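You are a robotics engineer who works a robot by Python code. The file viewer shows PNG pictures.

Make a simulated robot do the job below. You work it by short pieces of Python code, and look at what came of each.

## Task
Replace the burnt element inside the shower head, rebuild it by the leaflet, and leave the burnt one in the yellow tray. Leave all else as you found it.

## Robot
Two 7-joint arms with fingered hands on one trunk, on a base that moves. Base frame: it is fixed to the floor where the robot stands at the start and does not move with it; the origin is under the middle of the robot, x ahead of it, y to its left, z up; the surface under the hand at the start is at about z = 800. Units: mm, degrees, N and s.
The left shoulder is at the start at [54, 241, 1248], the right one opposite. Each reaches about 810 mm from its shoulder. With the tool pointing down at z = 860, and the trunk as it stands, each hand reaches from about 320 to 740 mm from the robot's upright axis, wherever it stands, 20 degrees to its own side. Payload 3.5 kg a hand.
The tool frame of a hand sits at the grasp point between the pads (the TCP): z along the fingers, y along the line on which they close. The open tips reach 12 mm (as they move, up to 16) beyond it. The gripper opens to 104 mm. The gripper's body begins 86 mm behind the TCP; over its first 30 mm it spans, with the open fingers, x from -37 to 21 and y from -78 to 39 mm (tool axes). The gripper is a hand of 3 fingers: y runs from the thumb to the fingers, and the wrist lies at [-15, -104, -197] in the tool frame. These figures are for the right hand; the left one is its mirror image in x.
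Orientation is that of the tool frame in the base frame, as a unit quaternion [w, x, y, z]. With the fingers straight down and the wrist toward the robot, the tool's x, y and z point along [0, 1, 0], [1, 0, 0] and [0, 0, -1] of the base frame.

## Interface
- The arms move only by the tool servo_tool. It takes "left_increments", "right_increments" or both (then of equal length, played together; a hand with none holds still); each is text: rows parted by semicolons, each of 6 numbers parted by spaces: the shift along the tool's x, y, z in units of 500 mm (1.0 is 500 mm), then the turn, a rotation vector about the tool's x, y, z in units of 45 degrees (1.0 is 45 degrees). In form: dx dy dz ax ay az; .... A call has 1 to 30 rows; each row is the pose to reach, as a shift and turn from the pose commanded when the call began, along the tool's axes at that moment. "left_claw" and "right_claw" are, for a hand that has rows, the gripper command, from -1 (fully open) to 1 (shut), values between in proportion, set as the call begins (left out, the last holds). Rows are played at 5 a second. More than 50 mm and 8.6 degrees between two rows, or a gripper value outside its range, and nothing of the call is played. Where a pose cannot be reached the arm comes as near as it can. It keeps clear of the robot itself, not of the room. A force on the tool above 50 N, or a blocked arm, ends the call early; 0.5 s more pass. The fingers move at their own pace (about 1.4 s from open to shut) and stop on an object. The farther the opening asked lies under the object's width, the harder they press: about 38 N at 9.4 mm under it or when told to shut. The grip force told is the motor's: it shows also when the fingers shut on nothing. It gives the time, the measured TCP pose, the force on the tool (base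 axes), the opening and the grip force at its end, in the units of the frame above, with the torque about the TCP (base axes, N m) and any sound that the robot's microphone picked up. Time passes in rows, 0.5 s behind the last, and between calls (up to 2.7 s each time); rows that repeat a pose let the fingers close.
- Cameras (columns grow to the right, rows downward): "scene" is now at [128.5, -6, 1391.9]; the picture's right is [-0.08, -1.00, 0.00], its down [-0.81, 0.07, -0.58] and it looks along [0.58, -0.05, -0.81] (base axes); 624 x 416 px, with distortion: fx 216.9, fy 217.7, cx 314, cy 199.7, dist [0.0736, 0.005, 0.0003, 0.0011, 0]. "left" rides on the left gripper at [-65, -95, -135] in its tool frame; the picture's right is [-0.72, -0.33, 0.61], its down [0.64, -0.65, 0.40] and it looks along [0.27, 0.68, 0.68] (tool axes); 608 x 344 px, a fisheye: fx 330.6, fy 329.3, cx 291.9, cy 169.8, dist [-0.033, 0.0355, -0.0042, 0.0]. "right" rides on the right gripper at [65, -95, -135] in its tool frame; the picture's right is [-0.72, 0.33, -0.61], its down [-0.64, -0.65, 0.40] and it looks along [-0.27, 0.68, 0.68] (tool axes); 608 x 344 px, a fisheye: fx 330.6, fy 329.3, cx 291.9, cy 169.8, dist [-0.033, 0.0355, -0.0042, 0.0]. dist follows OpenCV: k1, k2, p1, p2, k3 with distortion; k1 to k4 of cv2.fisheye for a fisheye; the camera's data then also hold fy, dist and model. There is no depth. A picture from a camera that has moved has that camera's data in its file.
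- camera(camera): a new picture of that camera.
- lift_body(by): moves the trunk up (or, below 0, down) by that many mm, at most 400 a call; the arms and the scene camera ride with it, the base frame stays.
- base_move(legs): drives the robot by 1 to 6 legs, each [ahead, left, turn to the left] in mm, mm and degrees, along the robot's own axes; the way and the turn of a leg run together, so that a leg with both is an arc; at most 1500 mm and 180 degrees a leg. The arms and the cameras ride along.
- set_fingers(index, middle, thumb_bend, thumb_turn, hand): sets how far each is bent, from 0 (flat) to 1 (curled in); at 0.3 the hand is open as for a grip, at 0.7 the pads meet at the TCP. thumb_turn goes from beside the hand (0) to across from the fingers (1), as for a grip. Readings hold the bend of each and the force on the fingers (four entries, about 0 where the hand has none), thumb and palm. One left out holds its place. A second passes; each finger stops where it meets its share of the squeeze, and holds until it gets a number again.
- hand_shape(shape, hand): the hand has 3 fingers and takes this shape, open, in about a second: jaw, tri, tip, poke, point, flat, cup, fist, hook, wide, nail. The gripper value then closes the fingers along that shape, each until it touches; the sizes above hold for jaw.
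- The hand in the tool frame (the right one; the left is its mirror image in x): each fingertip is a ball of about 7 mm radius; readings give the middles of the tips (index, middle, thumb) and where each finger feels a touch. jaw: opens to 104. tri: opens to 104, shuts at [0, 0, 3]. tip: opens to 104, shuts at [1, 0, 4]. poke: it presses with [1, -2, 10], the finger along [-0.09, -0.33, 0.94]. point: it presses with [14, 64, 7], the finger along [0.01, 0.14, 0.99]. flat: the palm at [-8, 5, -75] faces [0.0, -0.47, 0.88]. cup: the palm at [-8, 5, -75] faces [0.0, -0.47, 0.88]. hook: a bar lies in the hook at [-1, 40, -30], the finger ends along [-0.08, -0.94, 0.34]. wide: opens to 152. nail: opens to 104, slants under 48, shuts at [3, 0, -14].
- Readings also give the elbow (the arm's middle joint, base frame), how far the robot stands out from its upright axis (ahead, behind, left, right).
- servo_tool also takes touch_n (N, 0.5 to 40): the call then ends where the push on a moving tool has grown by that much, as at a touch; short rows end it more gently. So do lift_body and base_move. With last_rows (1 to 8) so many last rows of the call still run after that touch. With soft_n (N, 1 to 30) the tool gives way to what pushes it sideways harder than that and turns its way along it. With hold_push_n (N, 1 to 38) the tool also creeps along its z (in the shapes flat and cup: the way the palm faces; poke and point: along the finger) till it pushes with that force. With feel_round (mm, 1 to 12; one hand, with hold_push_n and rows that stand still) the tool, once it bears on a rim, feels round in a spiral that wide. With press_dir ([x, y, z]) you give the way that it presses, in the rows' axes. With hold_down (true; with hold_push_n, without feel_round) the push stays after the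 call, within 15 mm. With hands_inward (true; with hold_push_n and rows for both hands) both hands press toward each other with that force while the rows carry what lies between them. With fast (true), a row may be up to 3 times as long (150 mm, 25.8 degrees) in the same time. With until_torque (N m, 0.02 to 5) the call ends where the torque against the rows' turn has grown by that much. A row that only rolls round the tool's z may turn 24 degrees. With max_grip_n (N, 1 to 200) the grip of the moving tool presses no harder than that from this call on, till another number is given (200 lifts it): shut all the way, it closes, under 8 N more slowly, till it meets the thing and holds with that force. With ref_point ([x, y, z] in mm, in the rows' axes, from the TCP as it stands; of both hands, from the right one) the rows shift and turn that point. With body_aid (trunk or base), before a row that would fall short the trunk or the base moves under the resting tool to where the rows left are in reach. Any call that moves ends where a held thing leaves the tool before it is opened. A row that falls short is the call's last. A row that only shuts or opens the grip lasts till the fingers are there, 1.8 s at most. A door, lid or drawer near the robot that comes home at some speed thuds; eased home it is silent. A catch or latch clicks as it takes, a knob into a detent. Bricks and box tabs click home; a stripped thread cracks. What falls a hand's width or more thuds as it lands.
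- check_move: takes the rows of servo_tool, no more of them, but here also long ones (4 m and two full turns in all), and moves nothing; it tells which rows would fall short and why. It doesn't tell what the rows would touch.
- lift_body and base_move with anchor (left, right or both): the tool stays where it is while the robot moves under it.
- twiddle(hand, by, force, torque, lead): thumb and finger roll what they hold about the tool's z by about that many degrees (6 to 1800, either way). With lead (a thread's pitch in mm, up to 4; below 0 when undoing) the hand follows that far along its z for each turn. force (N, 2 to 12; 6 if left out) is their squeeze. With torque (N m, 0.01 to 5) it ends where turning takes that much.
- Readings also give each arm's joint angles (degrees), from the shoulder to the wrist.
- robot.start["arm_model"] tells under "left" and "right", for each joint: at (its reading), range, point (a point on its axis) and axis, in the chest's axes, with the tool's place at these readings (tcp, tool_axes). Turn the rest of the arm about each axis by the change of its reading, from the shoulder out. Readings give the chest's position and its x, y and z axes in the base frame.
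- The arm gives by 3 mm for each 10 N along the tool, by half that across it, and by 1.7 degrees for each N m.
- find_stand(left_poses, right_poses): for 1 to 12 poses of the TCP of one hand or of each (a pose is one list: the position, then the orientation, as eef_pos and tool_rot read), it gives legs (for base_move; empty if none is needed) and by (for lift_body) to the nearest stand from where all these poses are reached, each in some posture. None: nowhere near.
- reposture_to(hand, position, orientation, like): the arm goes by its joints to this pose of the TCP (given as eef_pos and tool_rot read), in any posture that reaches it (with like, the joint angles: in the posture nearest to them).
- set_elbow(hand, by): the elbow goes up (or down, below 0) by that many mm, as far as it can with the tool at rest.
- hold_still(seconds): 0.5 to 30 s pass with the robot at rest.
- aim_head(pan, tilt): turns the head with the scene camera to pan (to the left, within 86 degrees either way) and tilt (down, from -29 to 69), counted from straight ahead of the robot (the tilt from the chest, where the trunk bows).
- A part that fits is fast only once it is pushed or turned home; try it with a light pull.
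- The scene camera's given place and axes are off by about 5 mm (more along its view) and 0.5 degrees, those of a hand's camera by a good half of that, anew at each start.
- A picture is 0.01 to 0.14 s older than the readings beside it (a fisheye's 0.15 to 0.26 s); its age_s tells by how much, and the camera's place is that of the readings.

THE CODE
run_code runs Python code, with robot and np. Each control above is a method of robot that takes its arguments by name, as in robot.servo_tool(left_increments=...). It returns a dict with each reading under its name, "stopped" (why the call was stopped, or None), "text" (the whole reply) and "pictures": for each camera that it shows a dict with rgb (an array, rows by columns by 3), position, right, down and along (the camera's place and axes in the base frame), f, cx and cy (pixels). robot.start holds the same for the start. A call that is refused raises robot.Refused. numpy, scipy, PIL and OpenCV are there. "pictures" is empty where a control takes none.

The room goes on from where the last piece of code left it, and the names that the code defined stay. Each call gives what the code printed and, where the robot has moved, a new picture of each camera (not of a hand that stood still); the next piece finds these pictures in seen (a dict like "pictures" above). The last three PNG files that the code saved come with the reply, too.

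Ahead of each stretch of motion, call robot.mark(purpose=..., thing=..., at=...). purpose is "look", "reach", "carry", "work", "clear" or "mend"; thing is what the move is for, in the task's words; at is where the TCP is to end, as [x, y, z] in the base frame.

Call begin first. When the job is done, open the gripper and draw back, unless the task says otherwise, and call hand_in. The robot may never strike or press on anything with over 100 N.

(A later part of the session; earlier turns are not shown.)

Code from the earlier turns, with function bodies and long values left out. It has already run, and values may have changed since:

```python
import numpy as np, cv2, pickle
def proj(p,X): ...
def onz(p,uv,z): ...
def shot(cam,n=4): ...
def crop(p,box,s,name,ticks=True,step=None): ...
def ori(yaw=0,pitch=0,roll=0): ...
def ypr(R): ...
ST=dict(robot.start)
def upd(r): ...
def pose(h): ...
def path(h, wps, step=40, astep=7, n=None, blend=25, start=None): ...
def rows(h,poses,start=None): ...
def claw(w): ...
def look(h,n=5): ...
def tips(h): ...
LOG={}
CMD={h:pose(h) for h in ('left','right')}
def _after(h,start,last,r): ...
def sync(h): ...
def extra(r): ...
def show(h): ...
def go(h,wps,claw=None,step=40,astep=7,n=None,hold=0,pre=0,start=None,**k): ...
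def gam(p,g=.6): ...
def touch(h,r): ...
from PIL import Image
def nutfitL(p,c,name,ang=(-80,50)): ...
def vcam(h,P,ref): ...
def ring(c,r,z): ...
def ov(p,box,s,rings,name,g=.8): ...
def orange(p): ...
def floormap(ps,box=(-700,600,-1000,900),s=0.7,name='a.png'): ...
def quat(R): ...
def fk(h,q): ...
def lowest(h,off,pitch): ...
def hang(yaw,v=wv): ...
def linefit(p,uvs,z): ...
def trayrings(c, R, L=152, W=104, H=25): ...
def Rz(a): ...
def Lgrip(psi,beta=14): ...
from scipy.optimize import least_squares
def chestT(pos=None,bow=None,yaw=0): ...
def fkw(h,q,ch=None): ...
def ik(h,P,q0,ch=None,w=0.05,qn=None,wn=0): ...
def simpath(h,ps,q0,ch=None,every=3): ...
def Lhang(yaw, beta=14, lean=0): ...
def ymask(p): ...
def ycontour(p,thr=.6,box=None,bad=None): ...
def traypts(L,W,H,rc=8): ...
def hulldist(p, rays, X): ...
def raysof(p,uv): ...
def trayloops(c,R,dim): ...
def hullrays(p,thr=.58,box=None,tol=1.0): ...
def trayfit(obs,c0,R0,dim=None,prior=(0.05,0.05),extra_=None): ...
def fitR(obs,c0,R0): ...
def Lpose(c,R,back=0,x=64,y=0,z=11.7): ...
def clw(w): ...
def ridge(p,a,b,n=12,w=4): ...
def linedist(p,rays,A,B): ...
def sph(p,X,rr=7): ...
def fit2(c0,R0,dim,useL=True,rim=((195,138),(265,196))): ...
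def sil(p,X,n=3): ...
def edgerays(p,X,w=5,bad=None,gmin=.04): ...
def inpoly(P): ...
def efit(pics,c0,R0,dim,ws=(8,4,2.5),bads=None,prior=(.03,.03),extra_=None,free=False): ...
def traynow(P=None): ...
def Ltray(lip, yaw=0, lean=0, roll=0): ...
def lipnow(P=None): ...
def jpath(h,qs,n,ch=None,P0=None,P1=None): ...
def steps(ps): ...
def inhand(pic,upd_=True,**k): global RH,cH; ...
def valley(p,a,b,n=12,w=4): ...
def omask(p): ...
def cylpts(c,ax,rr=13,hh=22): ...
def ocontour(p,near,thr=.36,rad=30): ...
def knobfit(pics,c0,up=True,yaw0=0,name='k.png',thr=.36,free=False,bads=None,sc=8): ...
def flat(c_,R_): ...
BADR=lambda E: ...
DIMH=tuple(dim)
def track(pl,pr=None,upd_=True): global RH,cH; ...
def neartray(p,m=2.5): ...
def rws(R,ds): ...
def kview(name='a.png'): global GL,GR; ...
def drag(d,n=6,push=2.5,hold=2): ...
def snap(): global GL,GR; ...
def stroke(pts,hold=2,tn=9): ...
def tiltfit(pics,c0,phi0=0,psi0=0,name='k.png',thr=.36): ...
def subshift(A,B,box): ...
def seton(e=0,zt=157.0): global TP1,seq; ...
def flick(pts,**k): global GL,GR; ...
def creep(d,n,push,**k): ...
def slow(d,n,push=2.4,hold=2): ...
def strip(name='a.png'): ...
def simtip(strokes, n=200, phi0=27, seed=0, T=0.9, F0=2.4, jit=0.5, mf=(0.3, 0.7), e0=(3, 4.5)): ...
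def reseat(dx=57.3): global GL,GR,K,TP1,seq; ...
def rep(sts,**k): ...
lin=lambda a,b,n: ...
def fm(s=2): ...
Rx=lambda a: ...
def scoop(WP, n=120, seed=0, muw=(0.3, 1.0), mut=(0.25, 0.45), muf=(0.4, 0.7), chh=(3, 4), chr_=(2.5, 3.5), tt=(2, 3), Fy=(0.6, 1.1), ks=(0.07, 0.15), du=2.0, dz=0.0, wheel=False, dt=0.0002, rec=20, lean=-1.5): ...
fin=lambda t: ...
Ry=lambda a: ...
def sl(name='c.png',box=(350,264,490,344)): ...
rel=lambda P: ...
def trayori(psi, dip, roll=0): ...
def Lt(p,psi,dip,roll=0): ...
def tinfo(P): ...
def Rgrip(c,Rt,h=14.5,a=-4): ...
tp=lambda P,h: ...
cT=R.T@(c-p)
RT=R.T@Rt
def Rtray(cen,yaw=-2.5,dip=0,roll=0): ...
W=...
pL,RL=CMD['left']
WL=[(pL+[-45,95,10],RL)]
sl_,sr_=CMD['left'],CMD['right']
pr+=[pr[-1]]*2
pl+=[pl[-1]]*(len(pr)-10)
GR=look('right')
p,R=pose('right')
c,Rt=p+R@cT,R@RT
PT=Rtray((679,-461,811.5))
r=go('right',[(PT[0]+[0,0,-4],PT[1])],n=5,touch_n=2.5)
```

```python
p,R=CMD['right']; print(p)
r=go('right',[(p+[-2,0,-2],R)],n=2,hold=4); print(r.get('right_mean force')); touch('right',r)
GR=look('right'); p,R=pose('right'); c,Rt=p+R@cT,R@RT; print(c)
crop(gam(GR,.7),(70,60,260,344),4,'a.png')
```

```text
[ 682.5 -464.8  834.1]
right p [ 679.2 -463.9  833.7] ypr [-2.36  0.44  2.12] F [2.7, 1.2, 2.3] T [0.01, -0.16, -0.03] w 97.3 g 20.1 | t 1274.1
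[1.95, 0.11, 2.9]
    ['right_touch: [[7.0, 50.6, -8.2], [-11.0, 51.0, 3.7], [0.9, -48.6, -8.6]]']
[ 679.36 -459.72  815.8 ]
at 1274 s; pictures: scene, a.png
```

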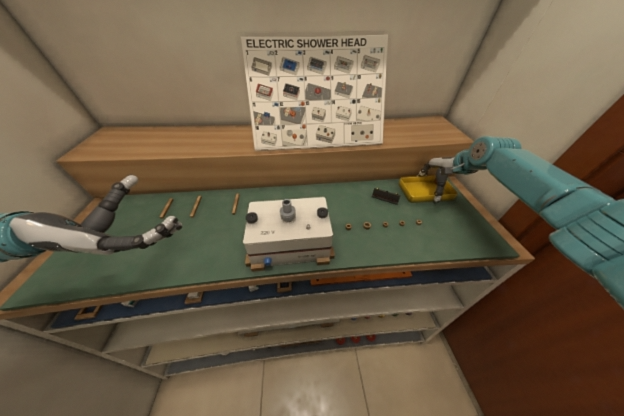

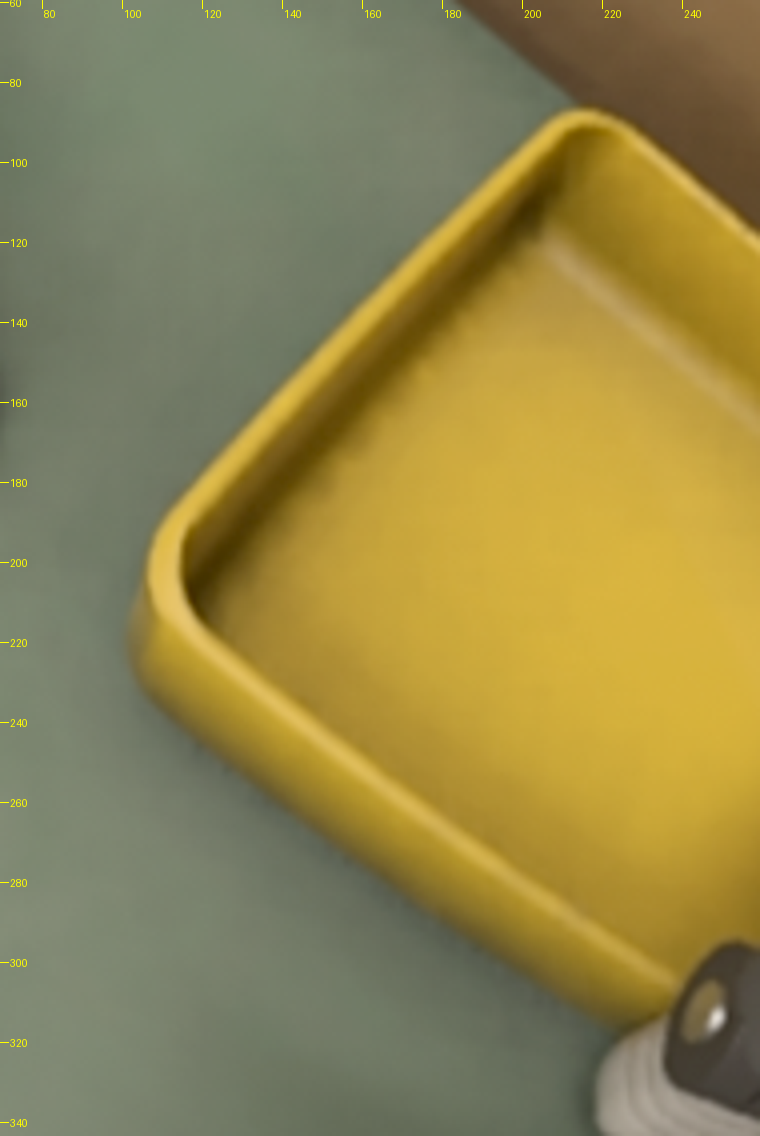

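```python
LOG['tray_back']=pose('right'); p,R=CMD['right']
robot.mark(purpose='mend',thing='orange knob: lay it hole-down in the tray',at=[709,-522,850])
HV=(np.array([690,-530,895.]),ori(-3,19,0))
r=go('right',[(p+[0,0,22],R),(p+[-4,-15,50],ori(-3,6,1)),HV],claw=clw(112),pre=2,step=22,astep=5)
r=upd(robot.hand_shape(shape='poke',hand='right')); show('right'); print(r['right_fingertips'])
GR=look('right'); GS=shot('scene',4)
Image.fromarray(GR['rgb']).resize((1216,688),Image.BICUBIC).save('a.png'); crop(gam(GS,.8),(380,150,480,220),10,'b.png')
```

```text
right p [ 687.7 -529.9  891.7] ypr [-3.22 18.8   0.12] F [0.2, -0.7, 0.2] T [0.0, -0.01, 0.04] w 111.8 g 0.0 | t 1277.3
right p [ 689.6 -527.8  893.1] ypr [-3.22 18.8   0.12] F [0.5, 0.3, 1.2] T [0.02, -0.02, 0.02] w 0.0 g 0.1 | t 1278.9
[[2.6, -0.6, 2.6], [-9.4, -2.7, -45.2], [13.6, 3.4, -35.6]]
at 1279 s; pictures: scene, right, a.png, b.png
```

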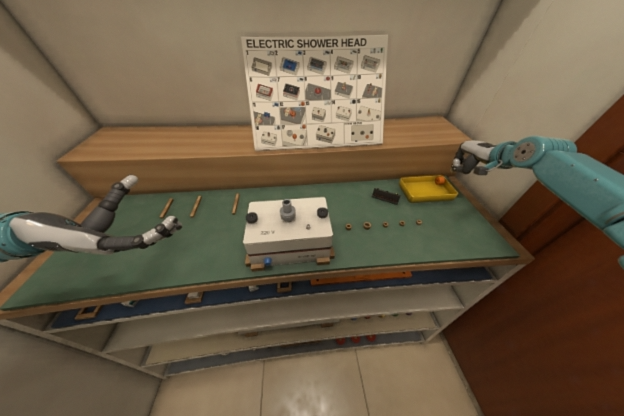

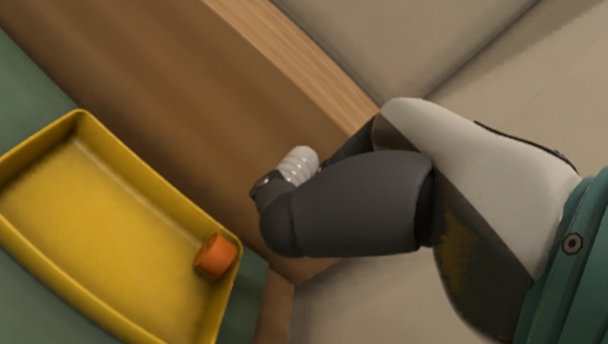

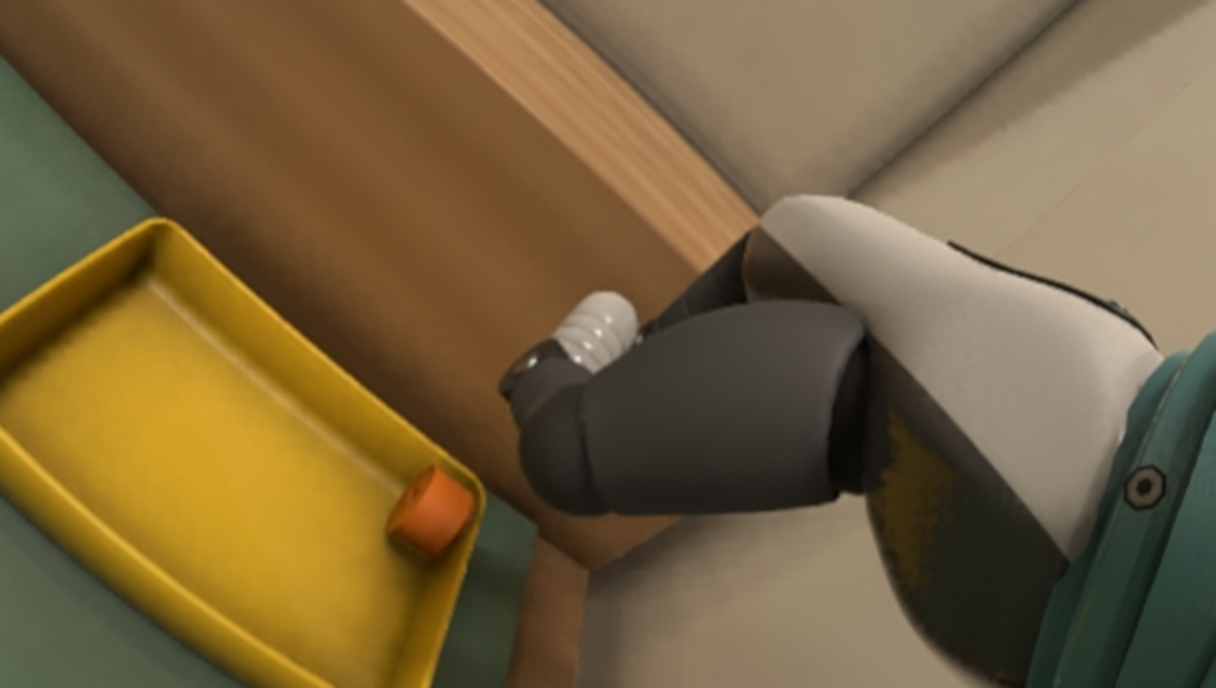

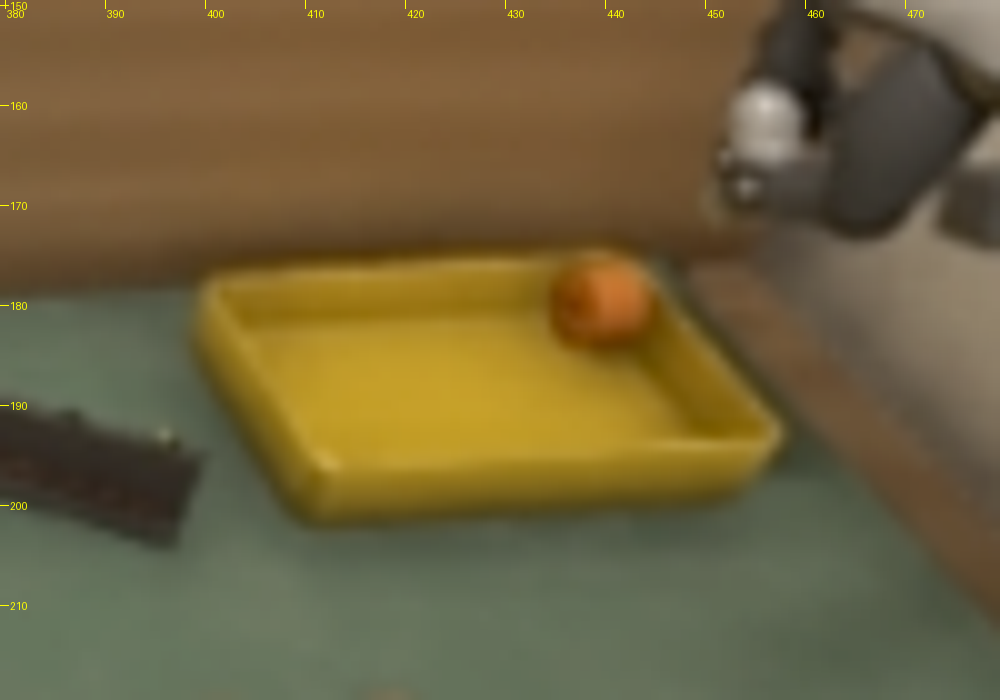

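```python
Rt0=trayori(-92.5,0,0); c0=np.array([679.4,-460,812.])
c,Rt,_,ob=efit([GR],c0,Rt0,DIMH,ws=(10,5,3,2),extra_=lambda c_,R_:np.r_[(R_[:2,2])*300,(c_[2]-812)*.3])
print(c,np.degrees(np.arctan2(Rt[1,0],Rt[0,0])))
TR=(c,Rt)
kc=c+Rt@[-(75.5-3-8.35),-(50-3-13.6),3+13.6]; print(kc)
def chamf(cen,ax,r=13.6,H=16.7,ch=3):
    # ax points from the hole face to the closed top
    ax=np.array(ax,float); e1=np.cross(ax,[.01,.02,1] if abs(ax[2])<.9 else [1,0,0]); e1/=np.linalg.norm(e1); e2=np.cross(ax,e1); t=np.linspace(0,2*np.pi,49)
    ring=lambda rr,s:cen+ax*s+rr*(np.outer(np.cos(t),e1)+np.outer(np.sin(t),e2))
    return [ring(r,-H/2),ring(4.5,-H/2),ring(r,H/2-ch),ring(r-ch,H/2)]
ov(GR,(170,205,260,300),10,trayloops(c,Rt,DIMH)+chamf(kc,-Rt[:,0]),'a.png')
ov(GR,(0,100,260,344),4,trayloops(c,Rt,DIMH),'b.png')
```

```text
efit [ 2.3  0.2  5.   0.  -1.  -0.1  0.   0.   0. ] med 0.18 [179]
[ 681.66 -459.81  816.98] 87.36179321657065
[ 711.78 -525.43  834.09]
at 1279 s; pictures: a.png, b.png
```

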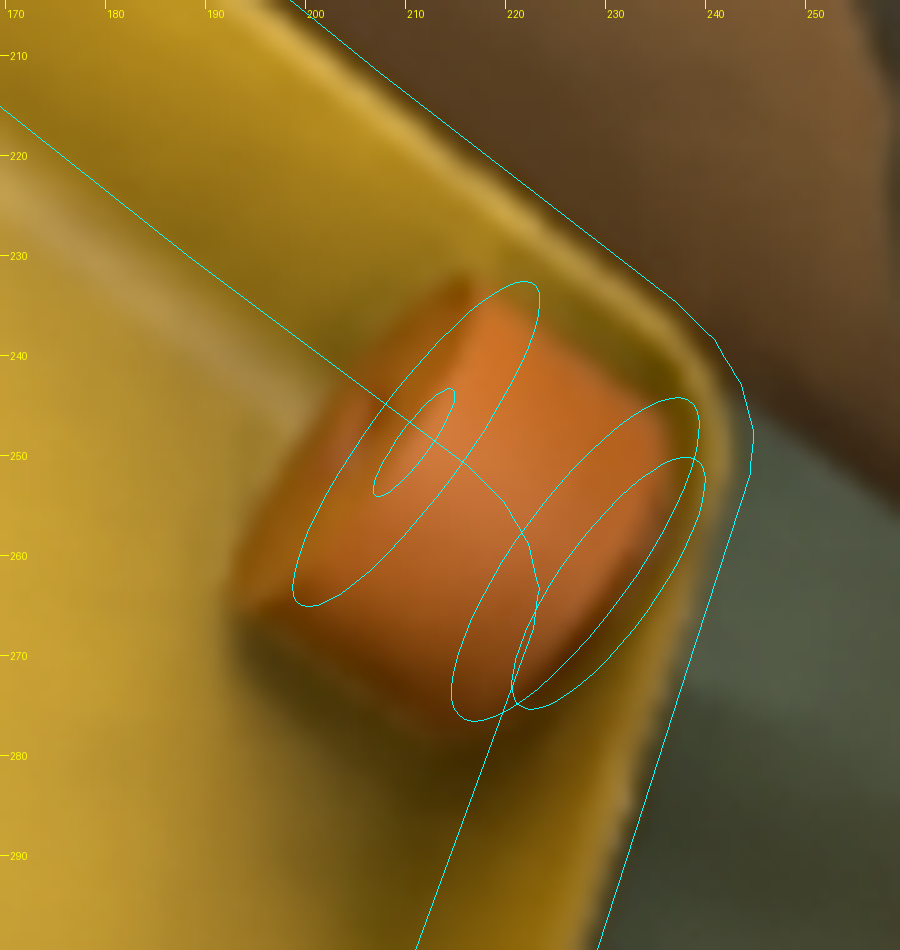

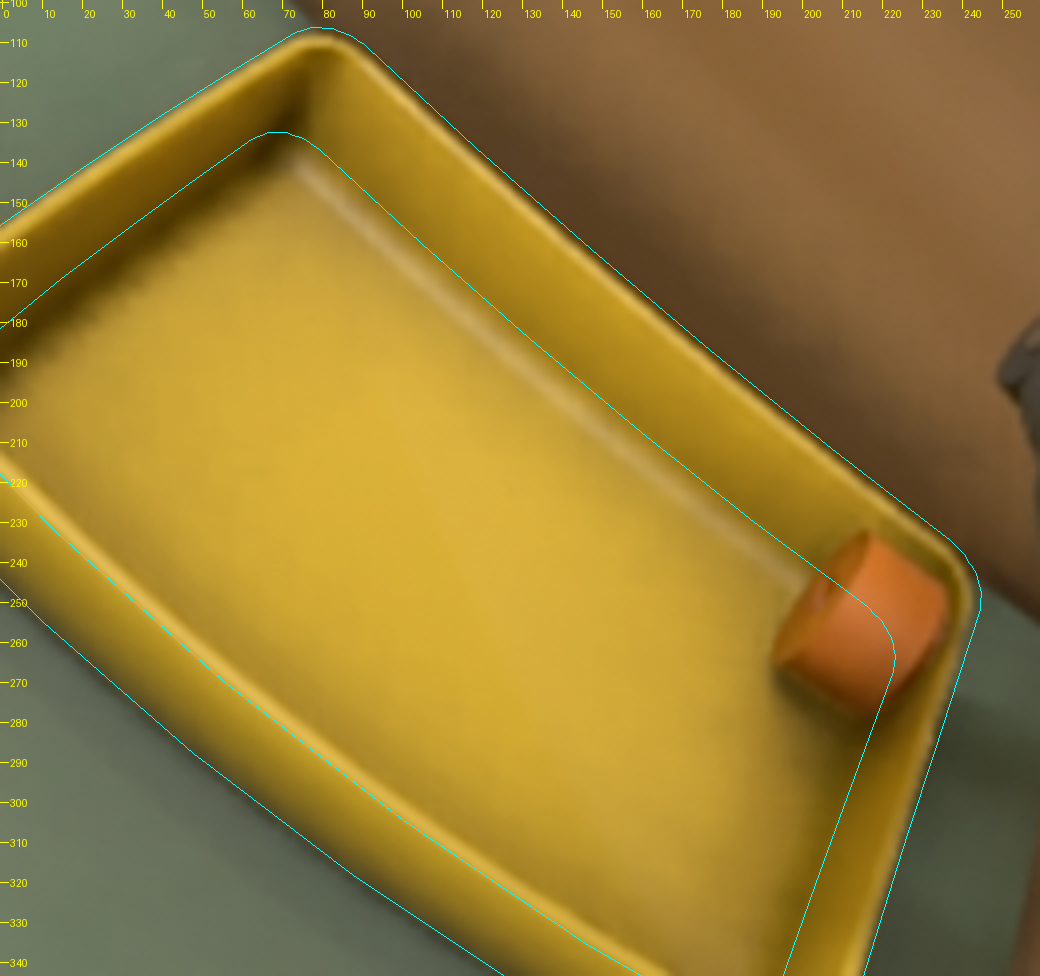

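```python
def kfit(p,uv,c0,ax0,zfix=None,wz=.5,flat=False):
    R_=raysof(p,np.array(uv,float))
    un=lambda x:(x[:3],np.array([0,0,1.]) if flat else Rz(x[3])@ax0)
    f=lambda x:np.r_[hulldist(p,R_,np.concatenate(chamf(*un(x)))),wz*(x[2]-(zfix or c0[2])),.02*x[3]]
    s=least_squares(f,np.r_[c0,0],loss='cauchy',f_scale=1); print('knob',np.round(s.x,1),'med',np.median(np.abs(s.fun)).round(2)); return un(s.x)
uv=[(216,231.4),(211,233.5),(206,238.5),(201,245),(196,253),(192.7,260),(193,265),(200,269.3),(207,273.8),(214.5,278.3),(222,275),(229,268),(234,260),(236.6,251),(235,245.5),(228,240.3),(222,236)]
kc,kax=kfit(GR,uv,np.array([709,-522,832.6]),-Rt[:,0])
ov(GR,(170,205,260,300),10,chamf(kc,kax),'a.png'); print(kax, Rt.T@(kc-c))
```

```text
knob [ 705.1 -520.1  838.6    5. ] med 0.41
[ 0.04 -1.   -0.  ] [-59.11 -26.52  21.2 ]
at 1279 s; pictures: a.png
```

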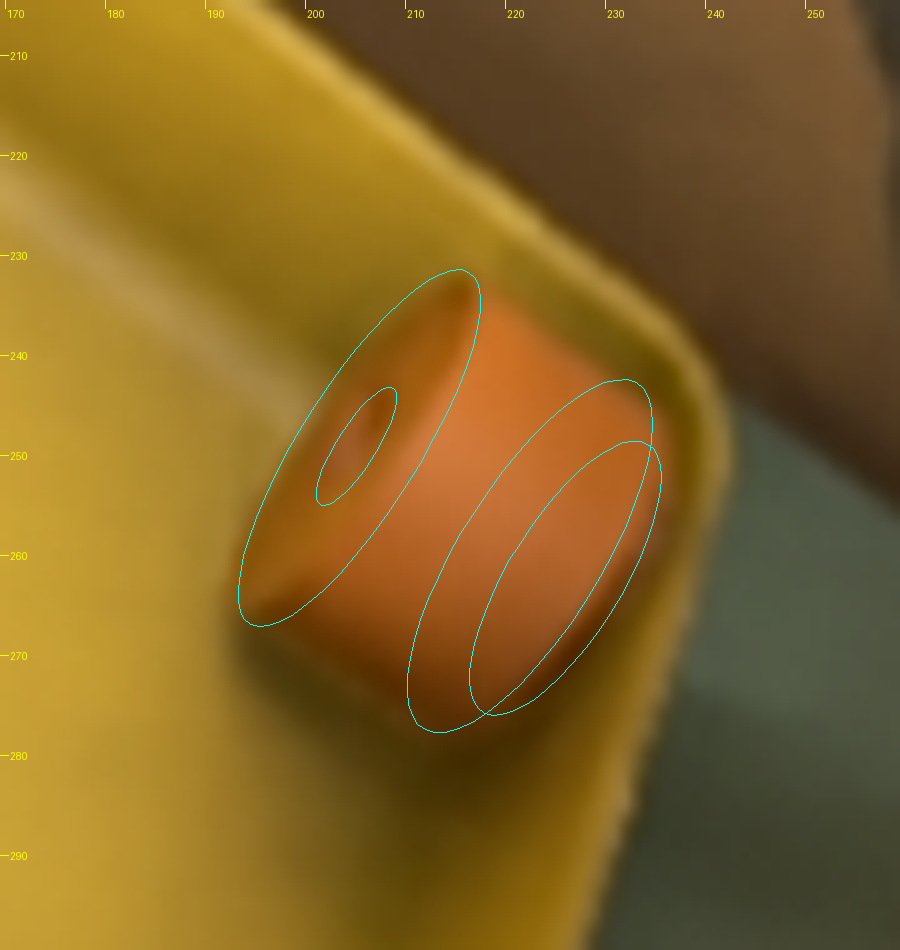

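```python
GR0=GR; uv0=uv
TIP=np.array([2.3,-0.3,3.0]); RK=ori(-3,19,0)
def fp(q,R=None):
    R=RK if R is None else R; return (np.array(q,float)-R@TIP,R)   # ball centre at q
r=go('right',[fp((709,-517.5,868))],step=12,hold=2)
GR=look('right'); print(tips('right')[0]); u=proj(GR,np.array([710.5,-522.5,833])).round().astype(int); print(u)
ov(GR,(u[0]-45,u[1]-45,u[0]+45,u[1]+45),10,chamf(np.array([710.5,-522.5,833]),kax,14,17.5),'a.png')
```

```text
right p [ 706.9 -521.   873.4] ypr [-2.55 18.8   0.01] F [-0.3, -0.8, 0.6] T [-0.01, 0.01, 0.03] w 0.0 g 0.0 | t 1280.3
[ 705.11 -518.92  870.54]
[236 263]
at 1280 s; pictures: scene, right, a.png
```

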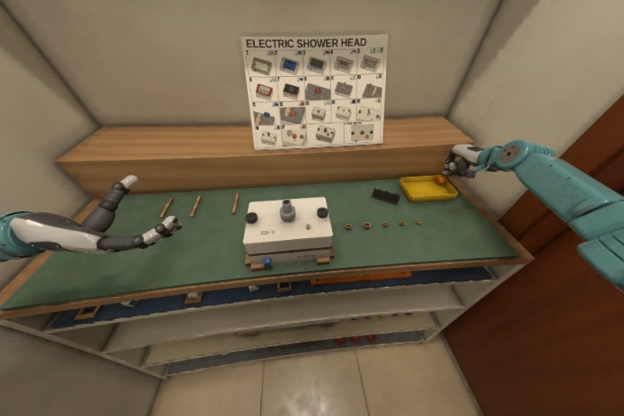

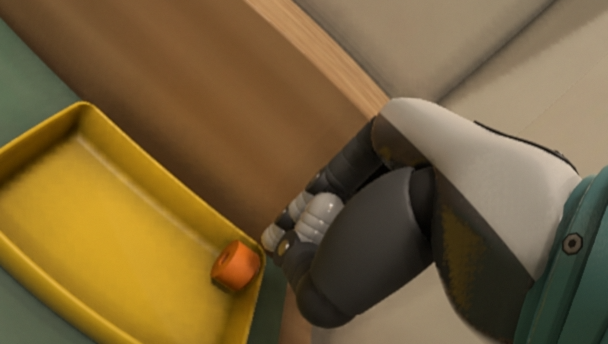

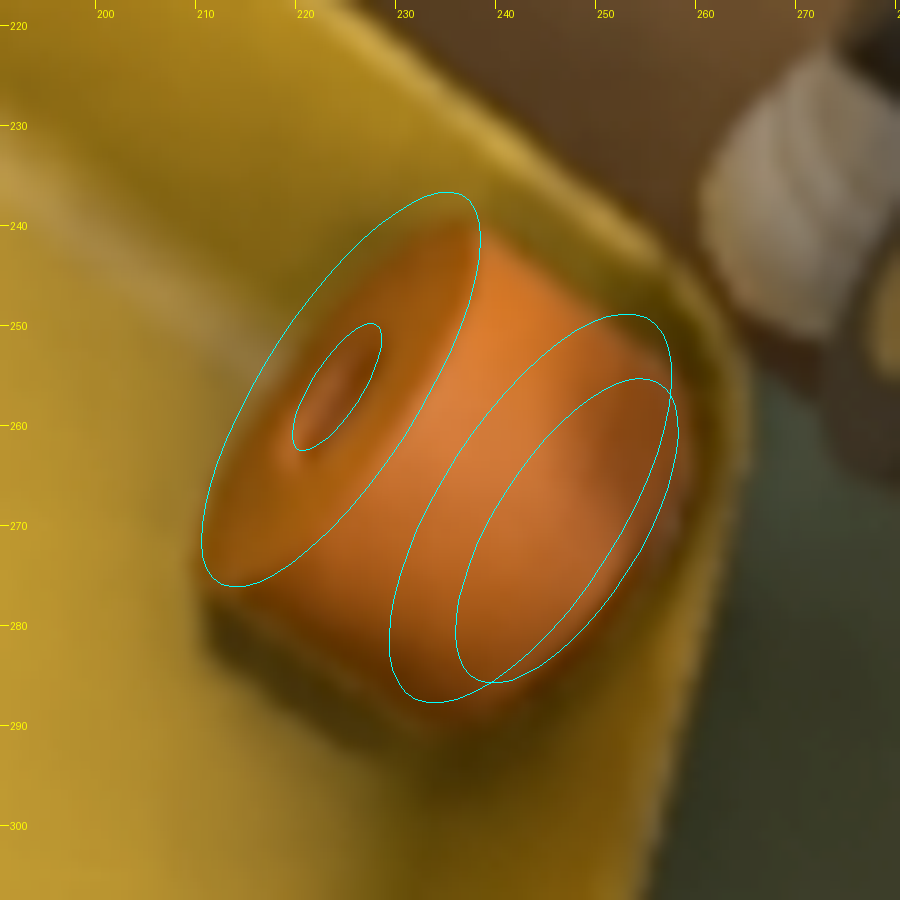

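```python
print(ST['right_fingertips']); TIP=np.array(ST['right_fingertips'][0])
r=go('right',[fp((708.5,-517.5,858))],step=8,hold=1); print(tips('right')[0],ST['right_fingertips'][0])
def creepR(d,n,push,rows_=None,**k):
    p,R=pose('right'); d=np.array(d,float); d/=np.linalg.norm(d)
    r=upd(robot.servo_tool(right_increments=rows_ or '; '.join(['0 0 0 0 0 0']*n),hold_push_n=push,press_dir=list(R.T@d),**k)); sync('right'); show('right'); extra(r); print('  moved',np.round(pose('right')[0]-p,1),r.get('right_mean force')); return r
r=creepR([0,0,-1],6,2.5); print(tips('right')[0]); touch('right',r)
GR=look('right'); u=proj(GR,np.array([709,-523,833])).round().astype(int)
ov(GR,(u[0]-45,u[1]-45,u[0]+45,u[1]+45),10,chamf(np.array([709,-523,833]),kax,14,17.5),'a.png')
```

```text
[[2.0, -2.7, 2.1], [-8.6, -2.9, -47.4], [5.6, -3.2, -41.7]]
right p [ 710.6 -519.7  860.7] ypr [-3.13 19.22  0.04] F [1.0, 0.8, 0.0] T [-0.01, -0.01, 0.01] w 0.0 g 0.1 | t 1281.2
[ 708.85 -517.6   857.83] [2.0, -2.7, 2.1]
right p [ 711.  -520.1  853.9] ypr [-3.09 19.3  -0.21] F [0.1, 0.3, -0.2] T [-0.03, 0.01, 0.04] w 0.0 g 0.1 | t 1282.9
  moved [ 0.4 -0.4 -6.8] [-0.07, -0.1, -0.11]
[ 709.26 -518.01  851.02]
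    []
at 1283 s; pictures: scene, right, a.png
```

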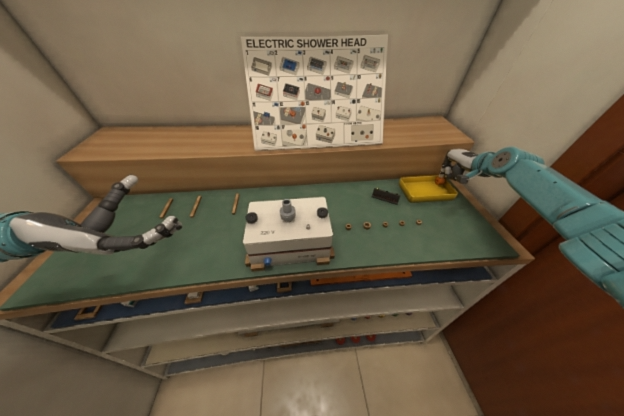

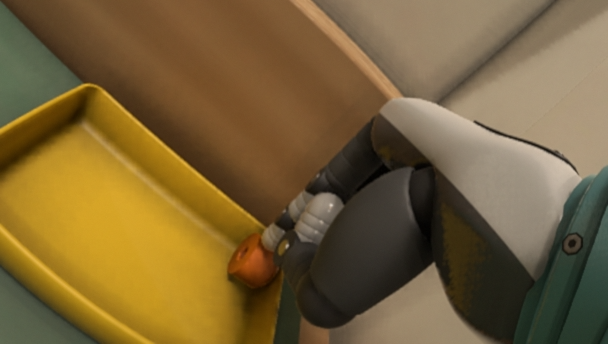

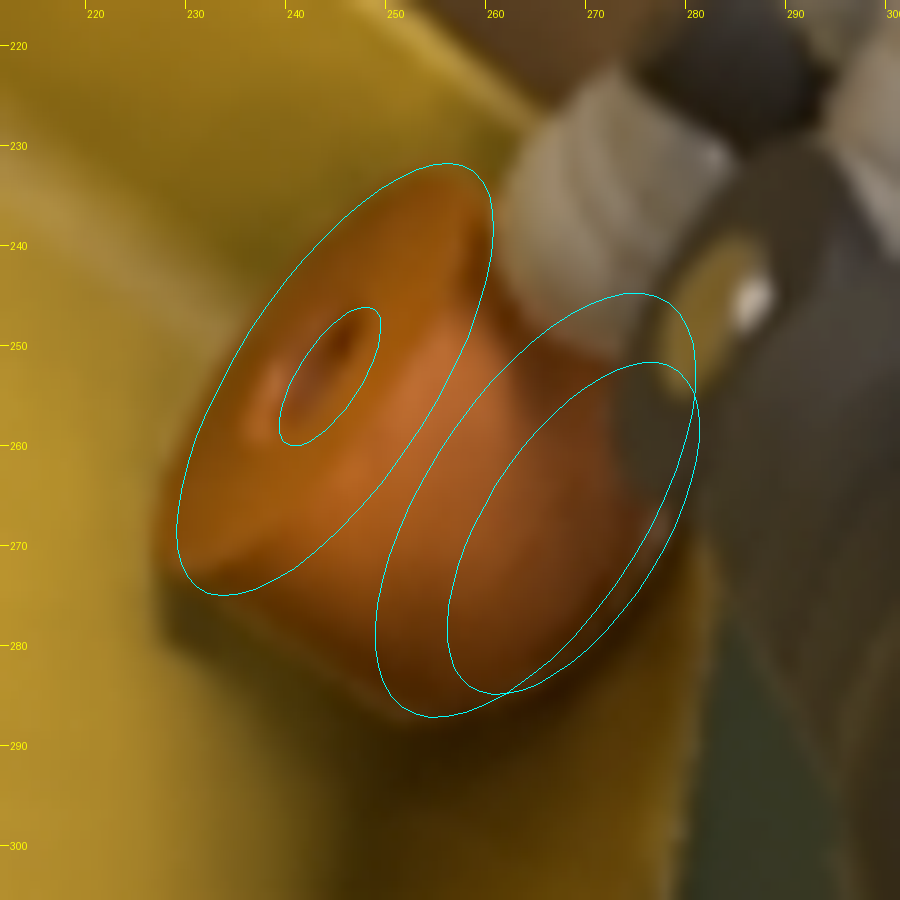

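```python
r=creepR([0,0,-1],4,2.5); print(tips('right')[0]); touch('right',r)
GR=look('right'); u=proj(GR,np.array([709,-523,833])).round().astype(int)
ov(GR,(u[0]-45,u[1]-45,u[0]+45,u[1]+45),10,chamf(np.array([710,-523,831]),kax,14,17.5),'a.png')
```

```text
right p [ 712.  -519.5  850.2] ypr [-3.27 19.38 -0.1 ] F [-0.4, -0.7, 2.8] T [0.02, -0.02, -0.02] w 0.0 g 0.0 | t 1284.1
  moved [ 1.   0.6 -3.7] [-0.22, 0.2, 0.61]
[ 710.27 -517.4   847.32]
    ['right_touch: [[2.0, -3.9, 7.3], -, -]']
at 1284 s; pictures: scene, right, a.png
```

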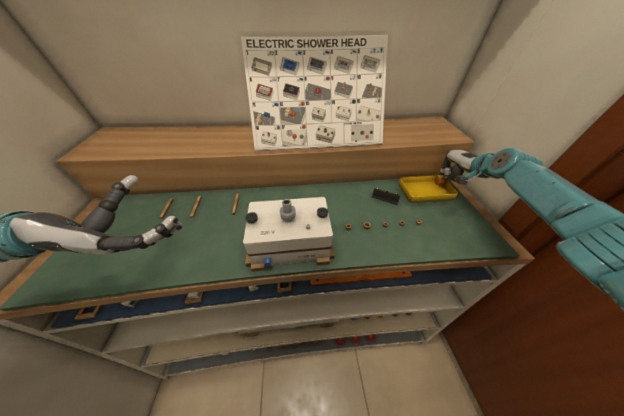

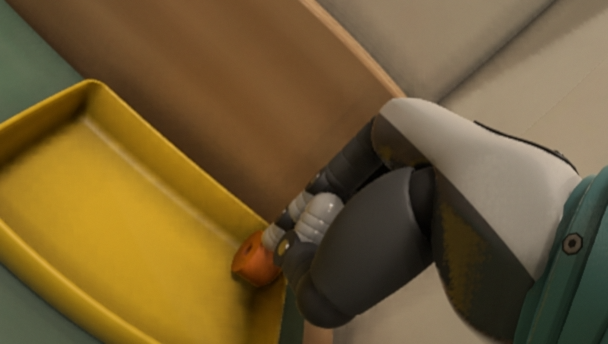

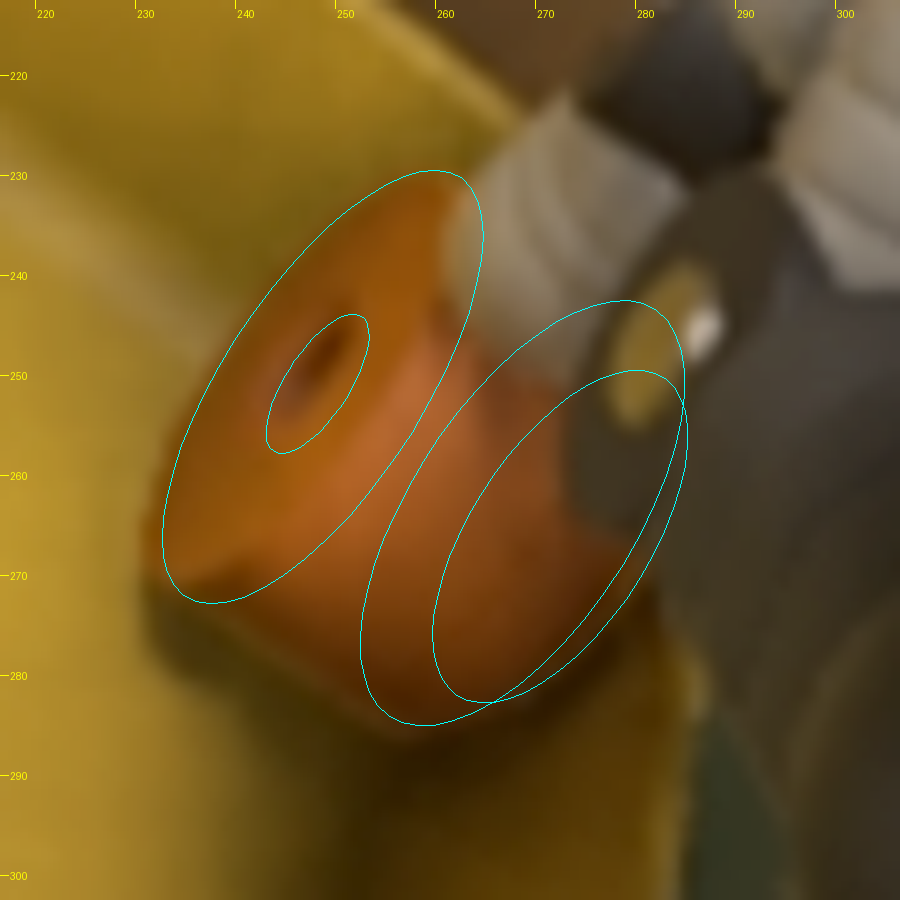

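```python
p,R=pose('right')
S=[(1.5,-.3),(4,-.4),(6.5,-.6),(9,-1),(11.5,-1.5),(14,-2.1),(16.5,-2.9),(19,-3.7),(21,-4.3),(24,0),(27,8),(28,18),(28,18),(28,18)]
r=upd(robot.servo_tool(right_increments=rws(R,[(-.04*a,a,b) for a,b in S]))); sync('right'); show('right'); extra(r)
GR=look('right'); Image.fromarray(GR['rgb'][150:344,140:340]).resize((1000,970),Image.BICUBIC).save('a.png')
```

```text
right p [ 710.  -493.1  866.9] ypr [-2.95 19.14 -0.08] F [-0.5, 0.8, 0.5] T [0.02, 0.0, 0.02] w 0.0 g 0.2 | t 1287.2
at 1287 s; pictures: scene, right, a.png
```

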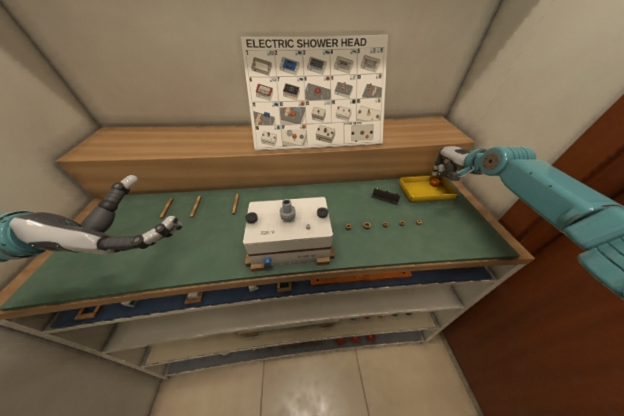

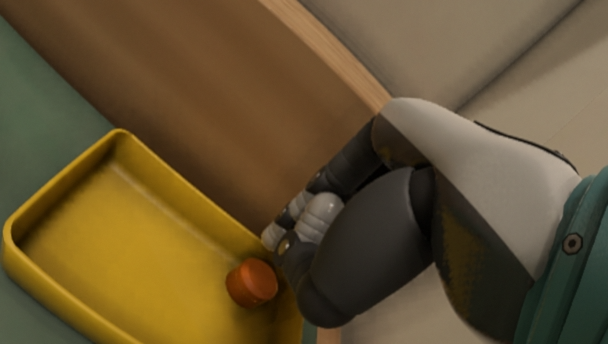

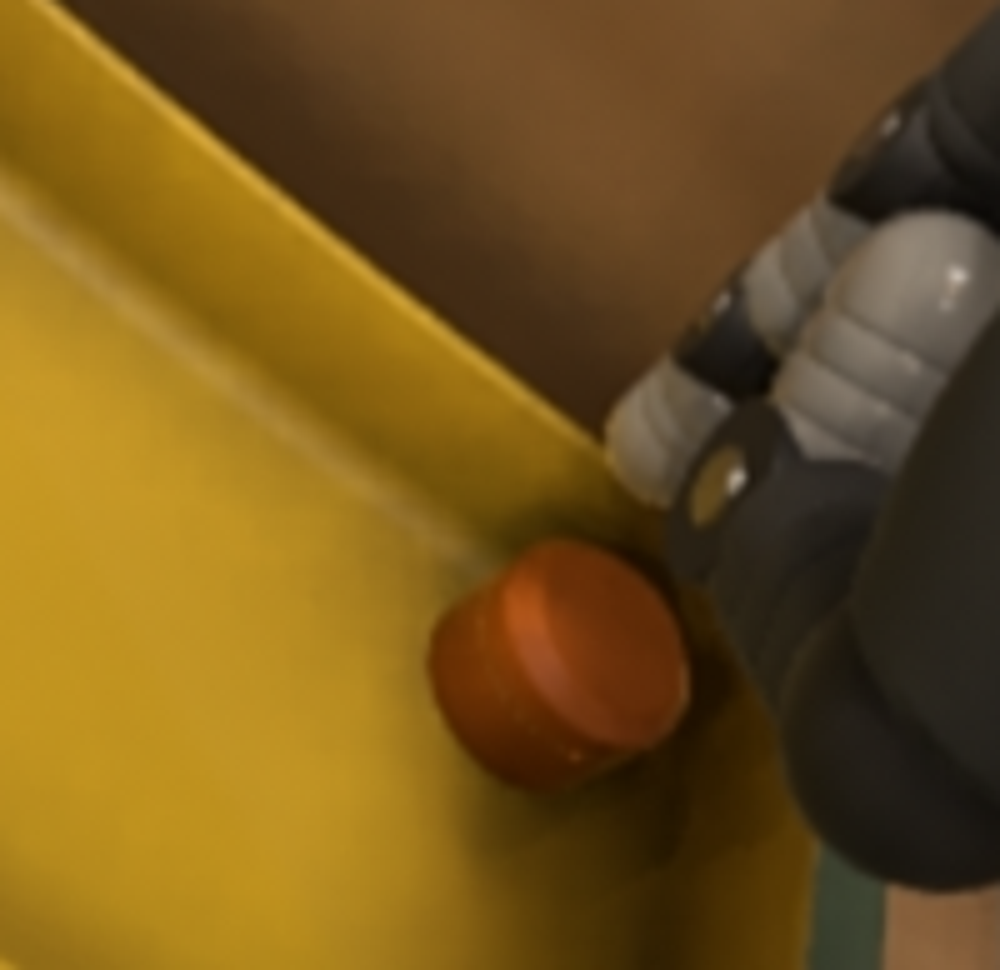

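```python
uv=np.array([(560,540),(520,560),(480,595),(440,625),(429,665),(445,725),(490,775),(540,791),(590,775),(650,745),(685,715),(690,680),(670,620),(625,565),(590,543)])/5+[140-.5,150-.5]
kc,_=kfit(GR,uv,np.array([711,-503,823.]),None,wz=3,flat=True)
u=proj(GR,kc).round().astype(int); ov(GR,(u[0]-45,u[1]-45,u[0]+45,u[1]+45),10,chamf(kc,[0,0,1]),'a.png')
print(tips('right')[0],LOG['knob_grip'],LOG['knob_tips'],LOG['knob_grip2'],LOG['knob_put'])
```

```text
knob [ 710.2 -508.   823.1    0. ] med 0.57
[ 711.63 -490.89  864.35] (array([493.2, -33.1, 927.3]), array([[ 0.09,  1.  ,  0.  ],
       [ 1.  , -0.09,  0.  ],
       [ 0.  ,  0.  , -1.  ]])) [[5.6, 17.6, 3.7], [-11.1, 19.0, 3.6], [0.1, -15.9, 1.7]] (array([ 494.4, -237.5,  824.7]), array([[-0.  ,  1.  , -0.  ],
       [ 1.  , -0.  , -0.01],
       [-0.01, -0.  , -1.  ]])) (array([ 495.1, -238.8,  823.8]), array([[-0.,  1., -0.],
       [ 1., -0., -0.],
       [-0., -0., -1.]]))
at 1287 s; pictures: a.png
```

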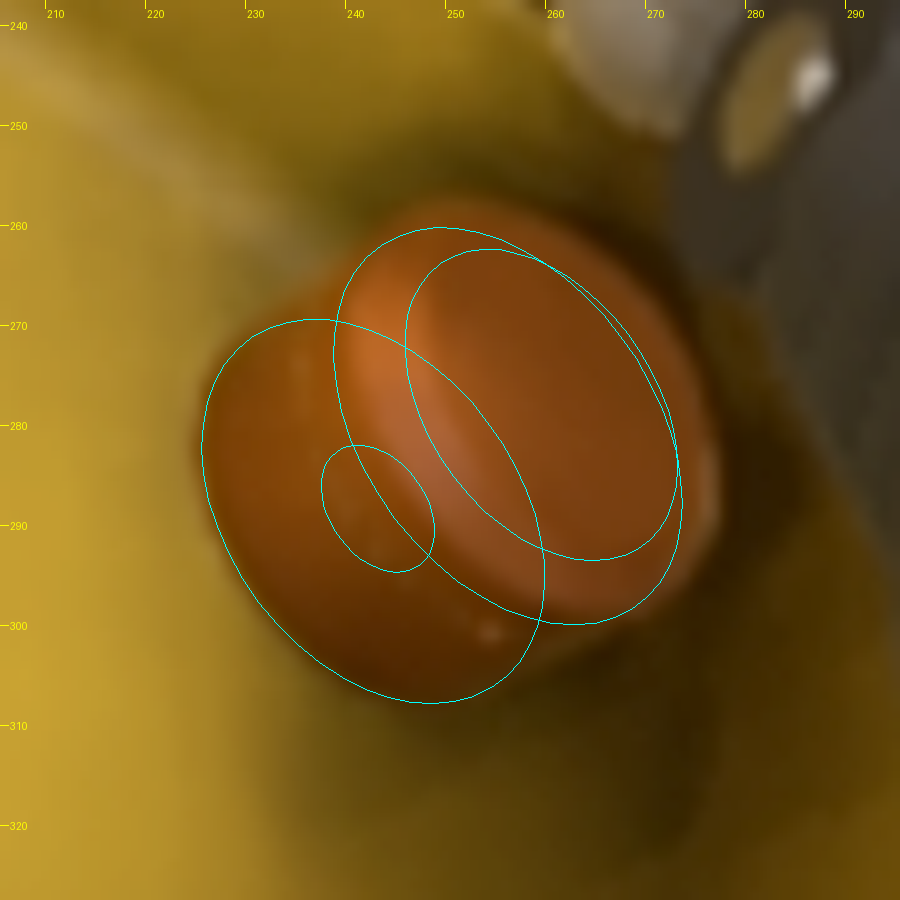

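```python
robot.mark(purpose='mend',thing='orange knob: slide it to the middle of the tray',at=[682,-480,843])
r=go('right',[fp((711,-507,852)),fp((711,-508.5,843))],step=9)
r=creepR([0,0,-1],6,2.5); print(tips('right')[0]); touch('right',r)
```

```text
right p [ 712.3 -508.8  846.8] ypr [-2.96 19.22  0.01] F [-0.2, 0.4, 0.8] T [0.02, 0.03, 0.03] w 0.0 g 0.0 | t 1288.6
right p [ 713.2 -509.   843. ] ypr [-3.12 19.3  -0.05] F [-0.7, 0.0, 1.8] T [0.0, 0.0, -0.02] w 0.0 g 0.1 | t 1289.9
  moved [ 0.9 -0.2 -3.8] [0.13, 0.1, 0.95]
[ 714.3  -507.06  840.17]
    ['right_touch: [[4.2, 1.1, 10.2], -, -]']
at 1290 s; pictures: scene, right
```

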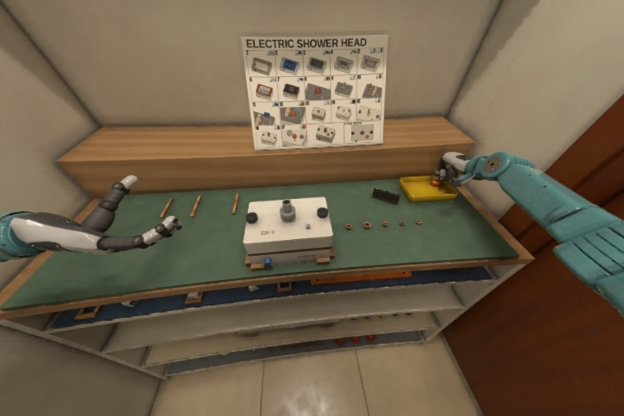

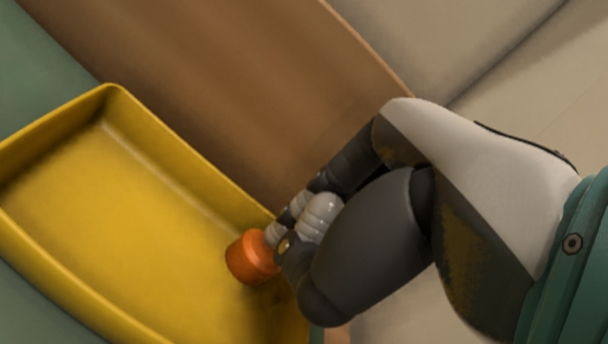

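```python
p,R=pose('right'); ss=np.array([.03,.1,.2,.32,.44,.56,.68,.8,.9,.97,1])
r=creepR([0,0,-1],0,2.5,rows_=rws(R,[(-33*s,36*s,0) for s in ss])); print(tips('right')[0])
robot.mark(purpose='reach',thing='orange knob',at=[679,-470,828])
p,R=pose('right')
r=go('right',[(p+[0,0,14],R),(np.array([674,-469,880.]),ori(-5,0,0))],step=18,astep=6)
r=upd(robot.hand_shape(shape='jaw',hand='right'))
r=go('right',[(np.array([676,-469,866.]),ori(-5,0,0))],claw=claw(44),n=3,hold=3)
GR=look('right'); print(r['right_fingertips']); u=proj(GR,np.array([678,-472,824])).round().astype(int); ov(GR,(u[0]-60,u[1]-60,u[0]+60,u[1]+60),8,chamf(np.array([678,-472,824.5]),[0,0,1],14,20),'a.png'); print(u)
```

```text
right p [ 680.  -472.7  843.5] ypr [-3.05 19.23  0.02] F [1.4, 0.0, 2.8] T [0.0, 0.02, 0.02] w 0.0 g 0.1 | t 1292.4
  moved [-33.2  36.3   0.5] None
[ 679.58 -471.37  840.05]
right p [ 674.7 -469.8  878.1] ypr [-5.11  0.01 -0.16] F [-0.9, 0.0, -0.6] T [-0.01, -0.02, -0.04] w 0.0 g 0.1 | t 1294.0
right p [ 675.5 -468.3  867.8] ypr [-5.27 -0.32 -0.18] F [0.1, -0.1, -0.8] T [0.04, 0.01, 0.02] w 40.4 g 0.0 | t 1296.8
[[5.7, 25.0, 3.0], [-11.0, 26.9, 2.8], [1.7, -24.9, 2.1]]
[247 256]
at 1297 s; pictures: scene, right, a.png
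```

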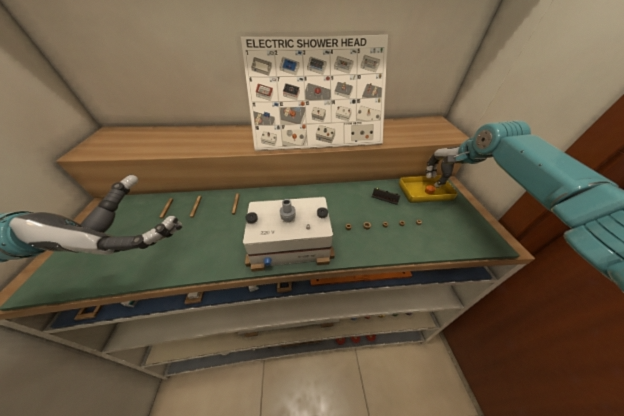

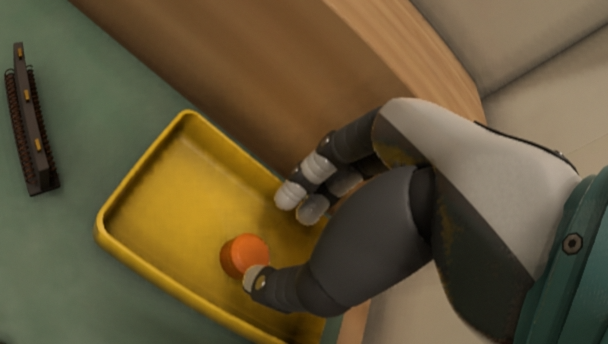

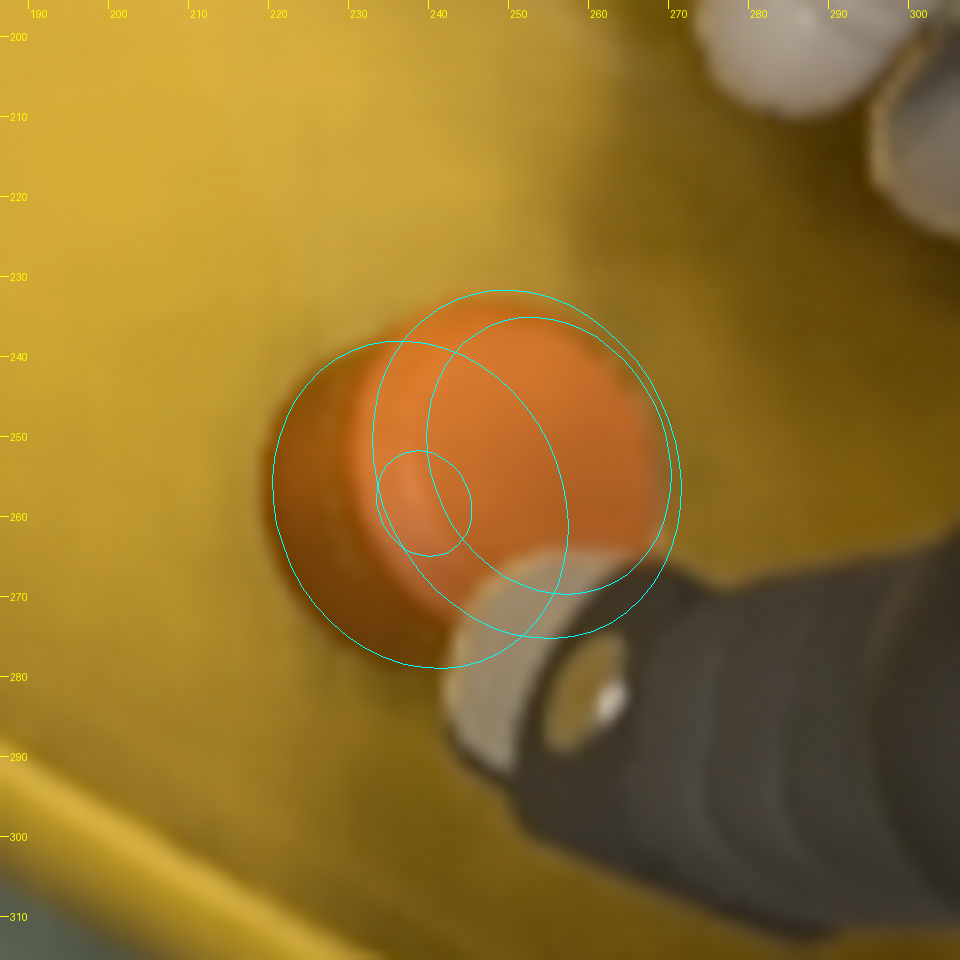

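```python
r=go('right',[(np.array([678,-468.6,827.8]),ori(-5,0,0))],claw=claw(48),step=14,hold=2)
GR=look('right'); print(r['right_fingertips'],np.round(tips('right'),1)); u=proj(GR,np.array([677,-471,824])).round().astype(int); ov(GR,(u[0]-65,u[1]-65,u[0]+65,u[1]+65),7,chamf(np.array([677,-471,824]),[0,0,1],13.8,19),'a.png'); print(u)
```

```text
right p [ 677.  -468.3  832.3] ypr [-4.78  0.25 -0.07] F [-0.9, -0.7, 8.5] T [-0.02, 0.13, -0.13] w 44.5 g 0.1 | t 1298.5
[[6.1, 30.5, 3.1], [-10.9, 28.4, 4.7], [-0.8, -30.1, 4.2]] [[ 707.9 -464.8  829.3]
 [ 704.4 -481.5  827.7]
 [ 647.  -466.6  828. ]]
[275 245]
at 1299 s; pictures: scene, right, a.png
```

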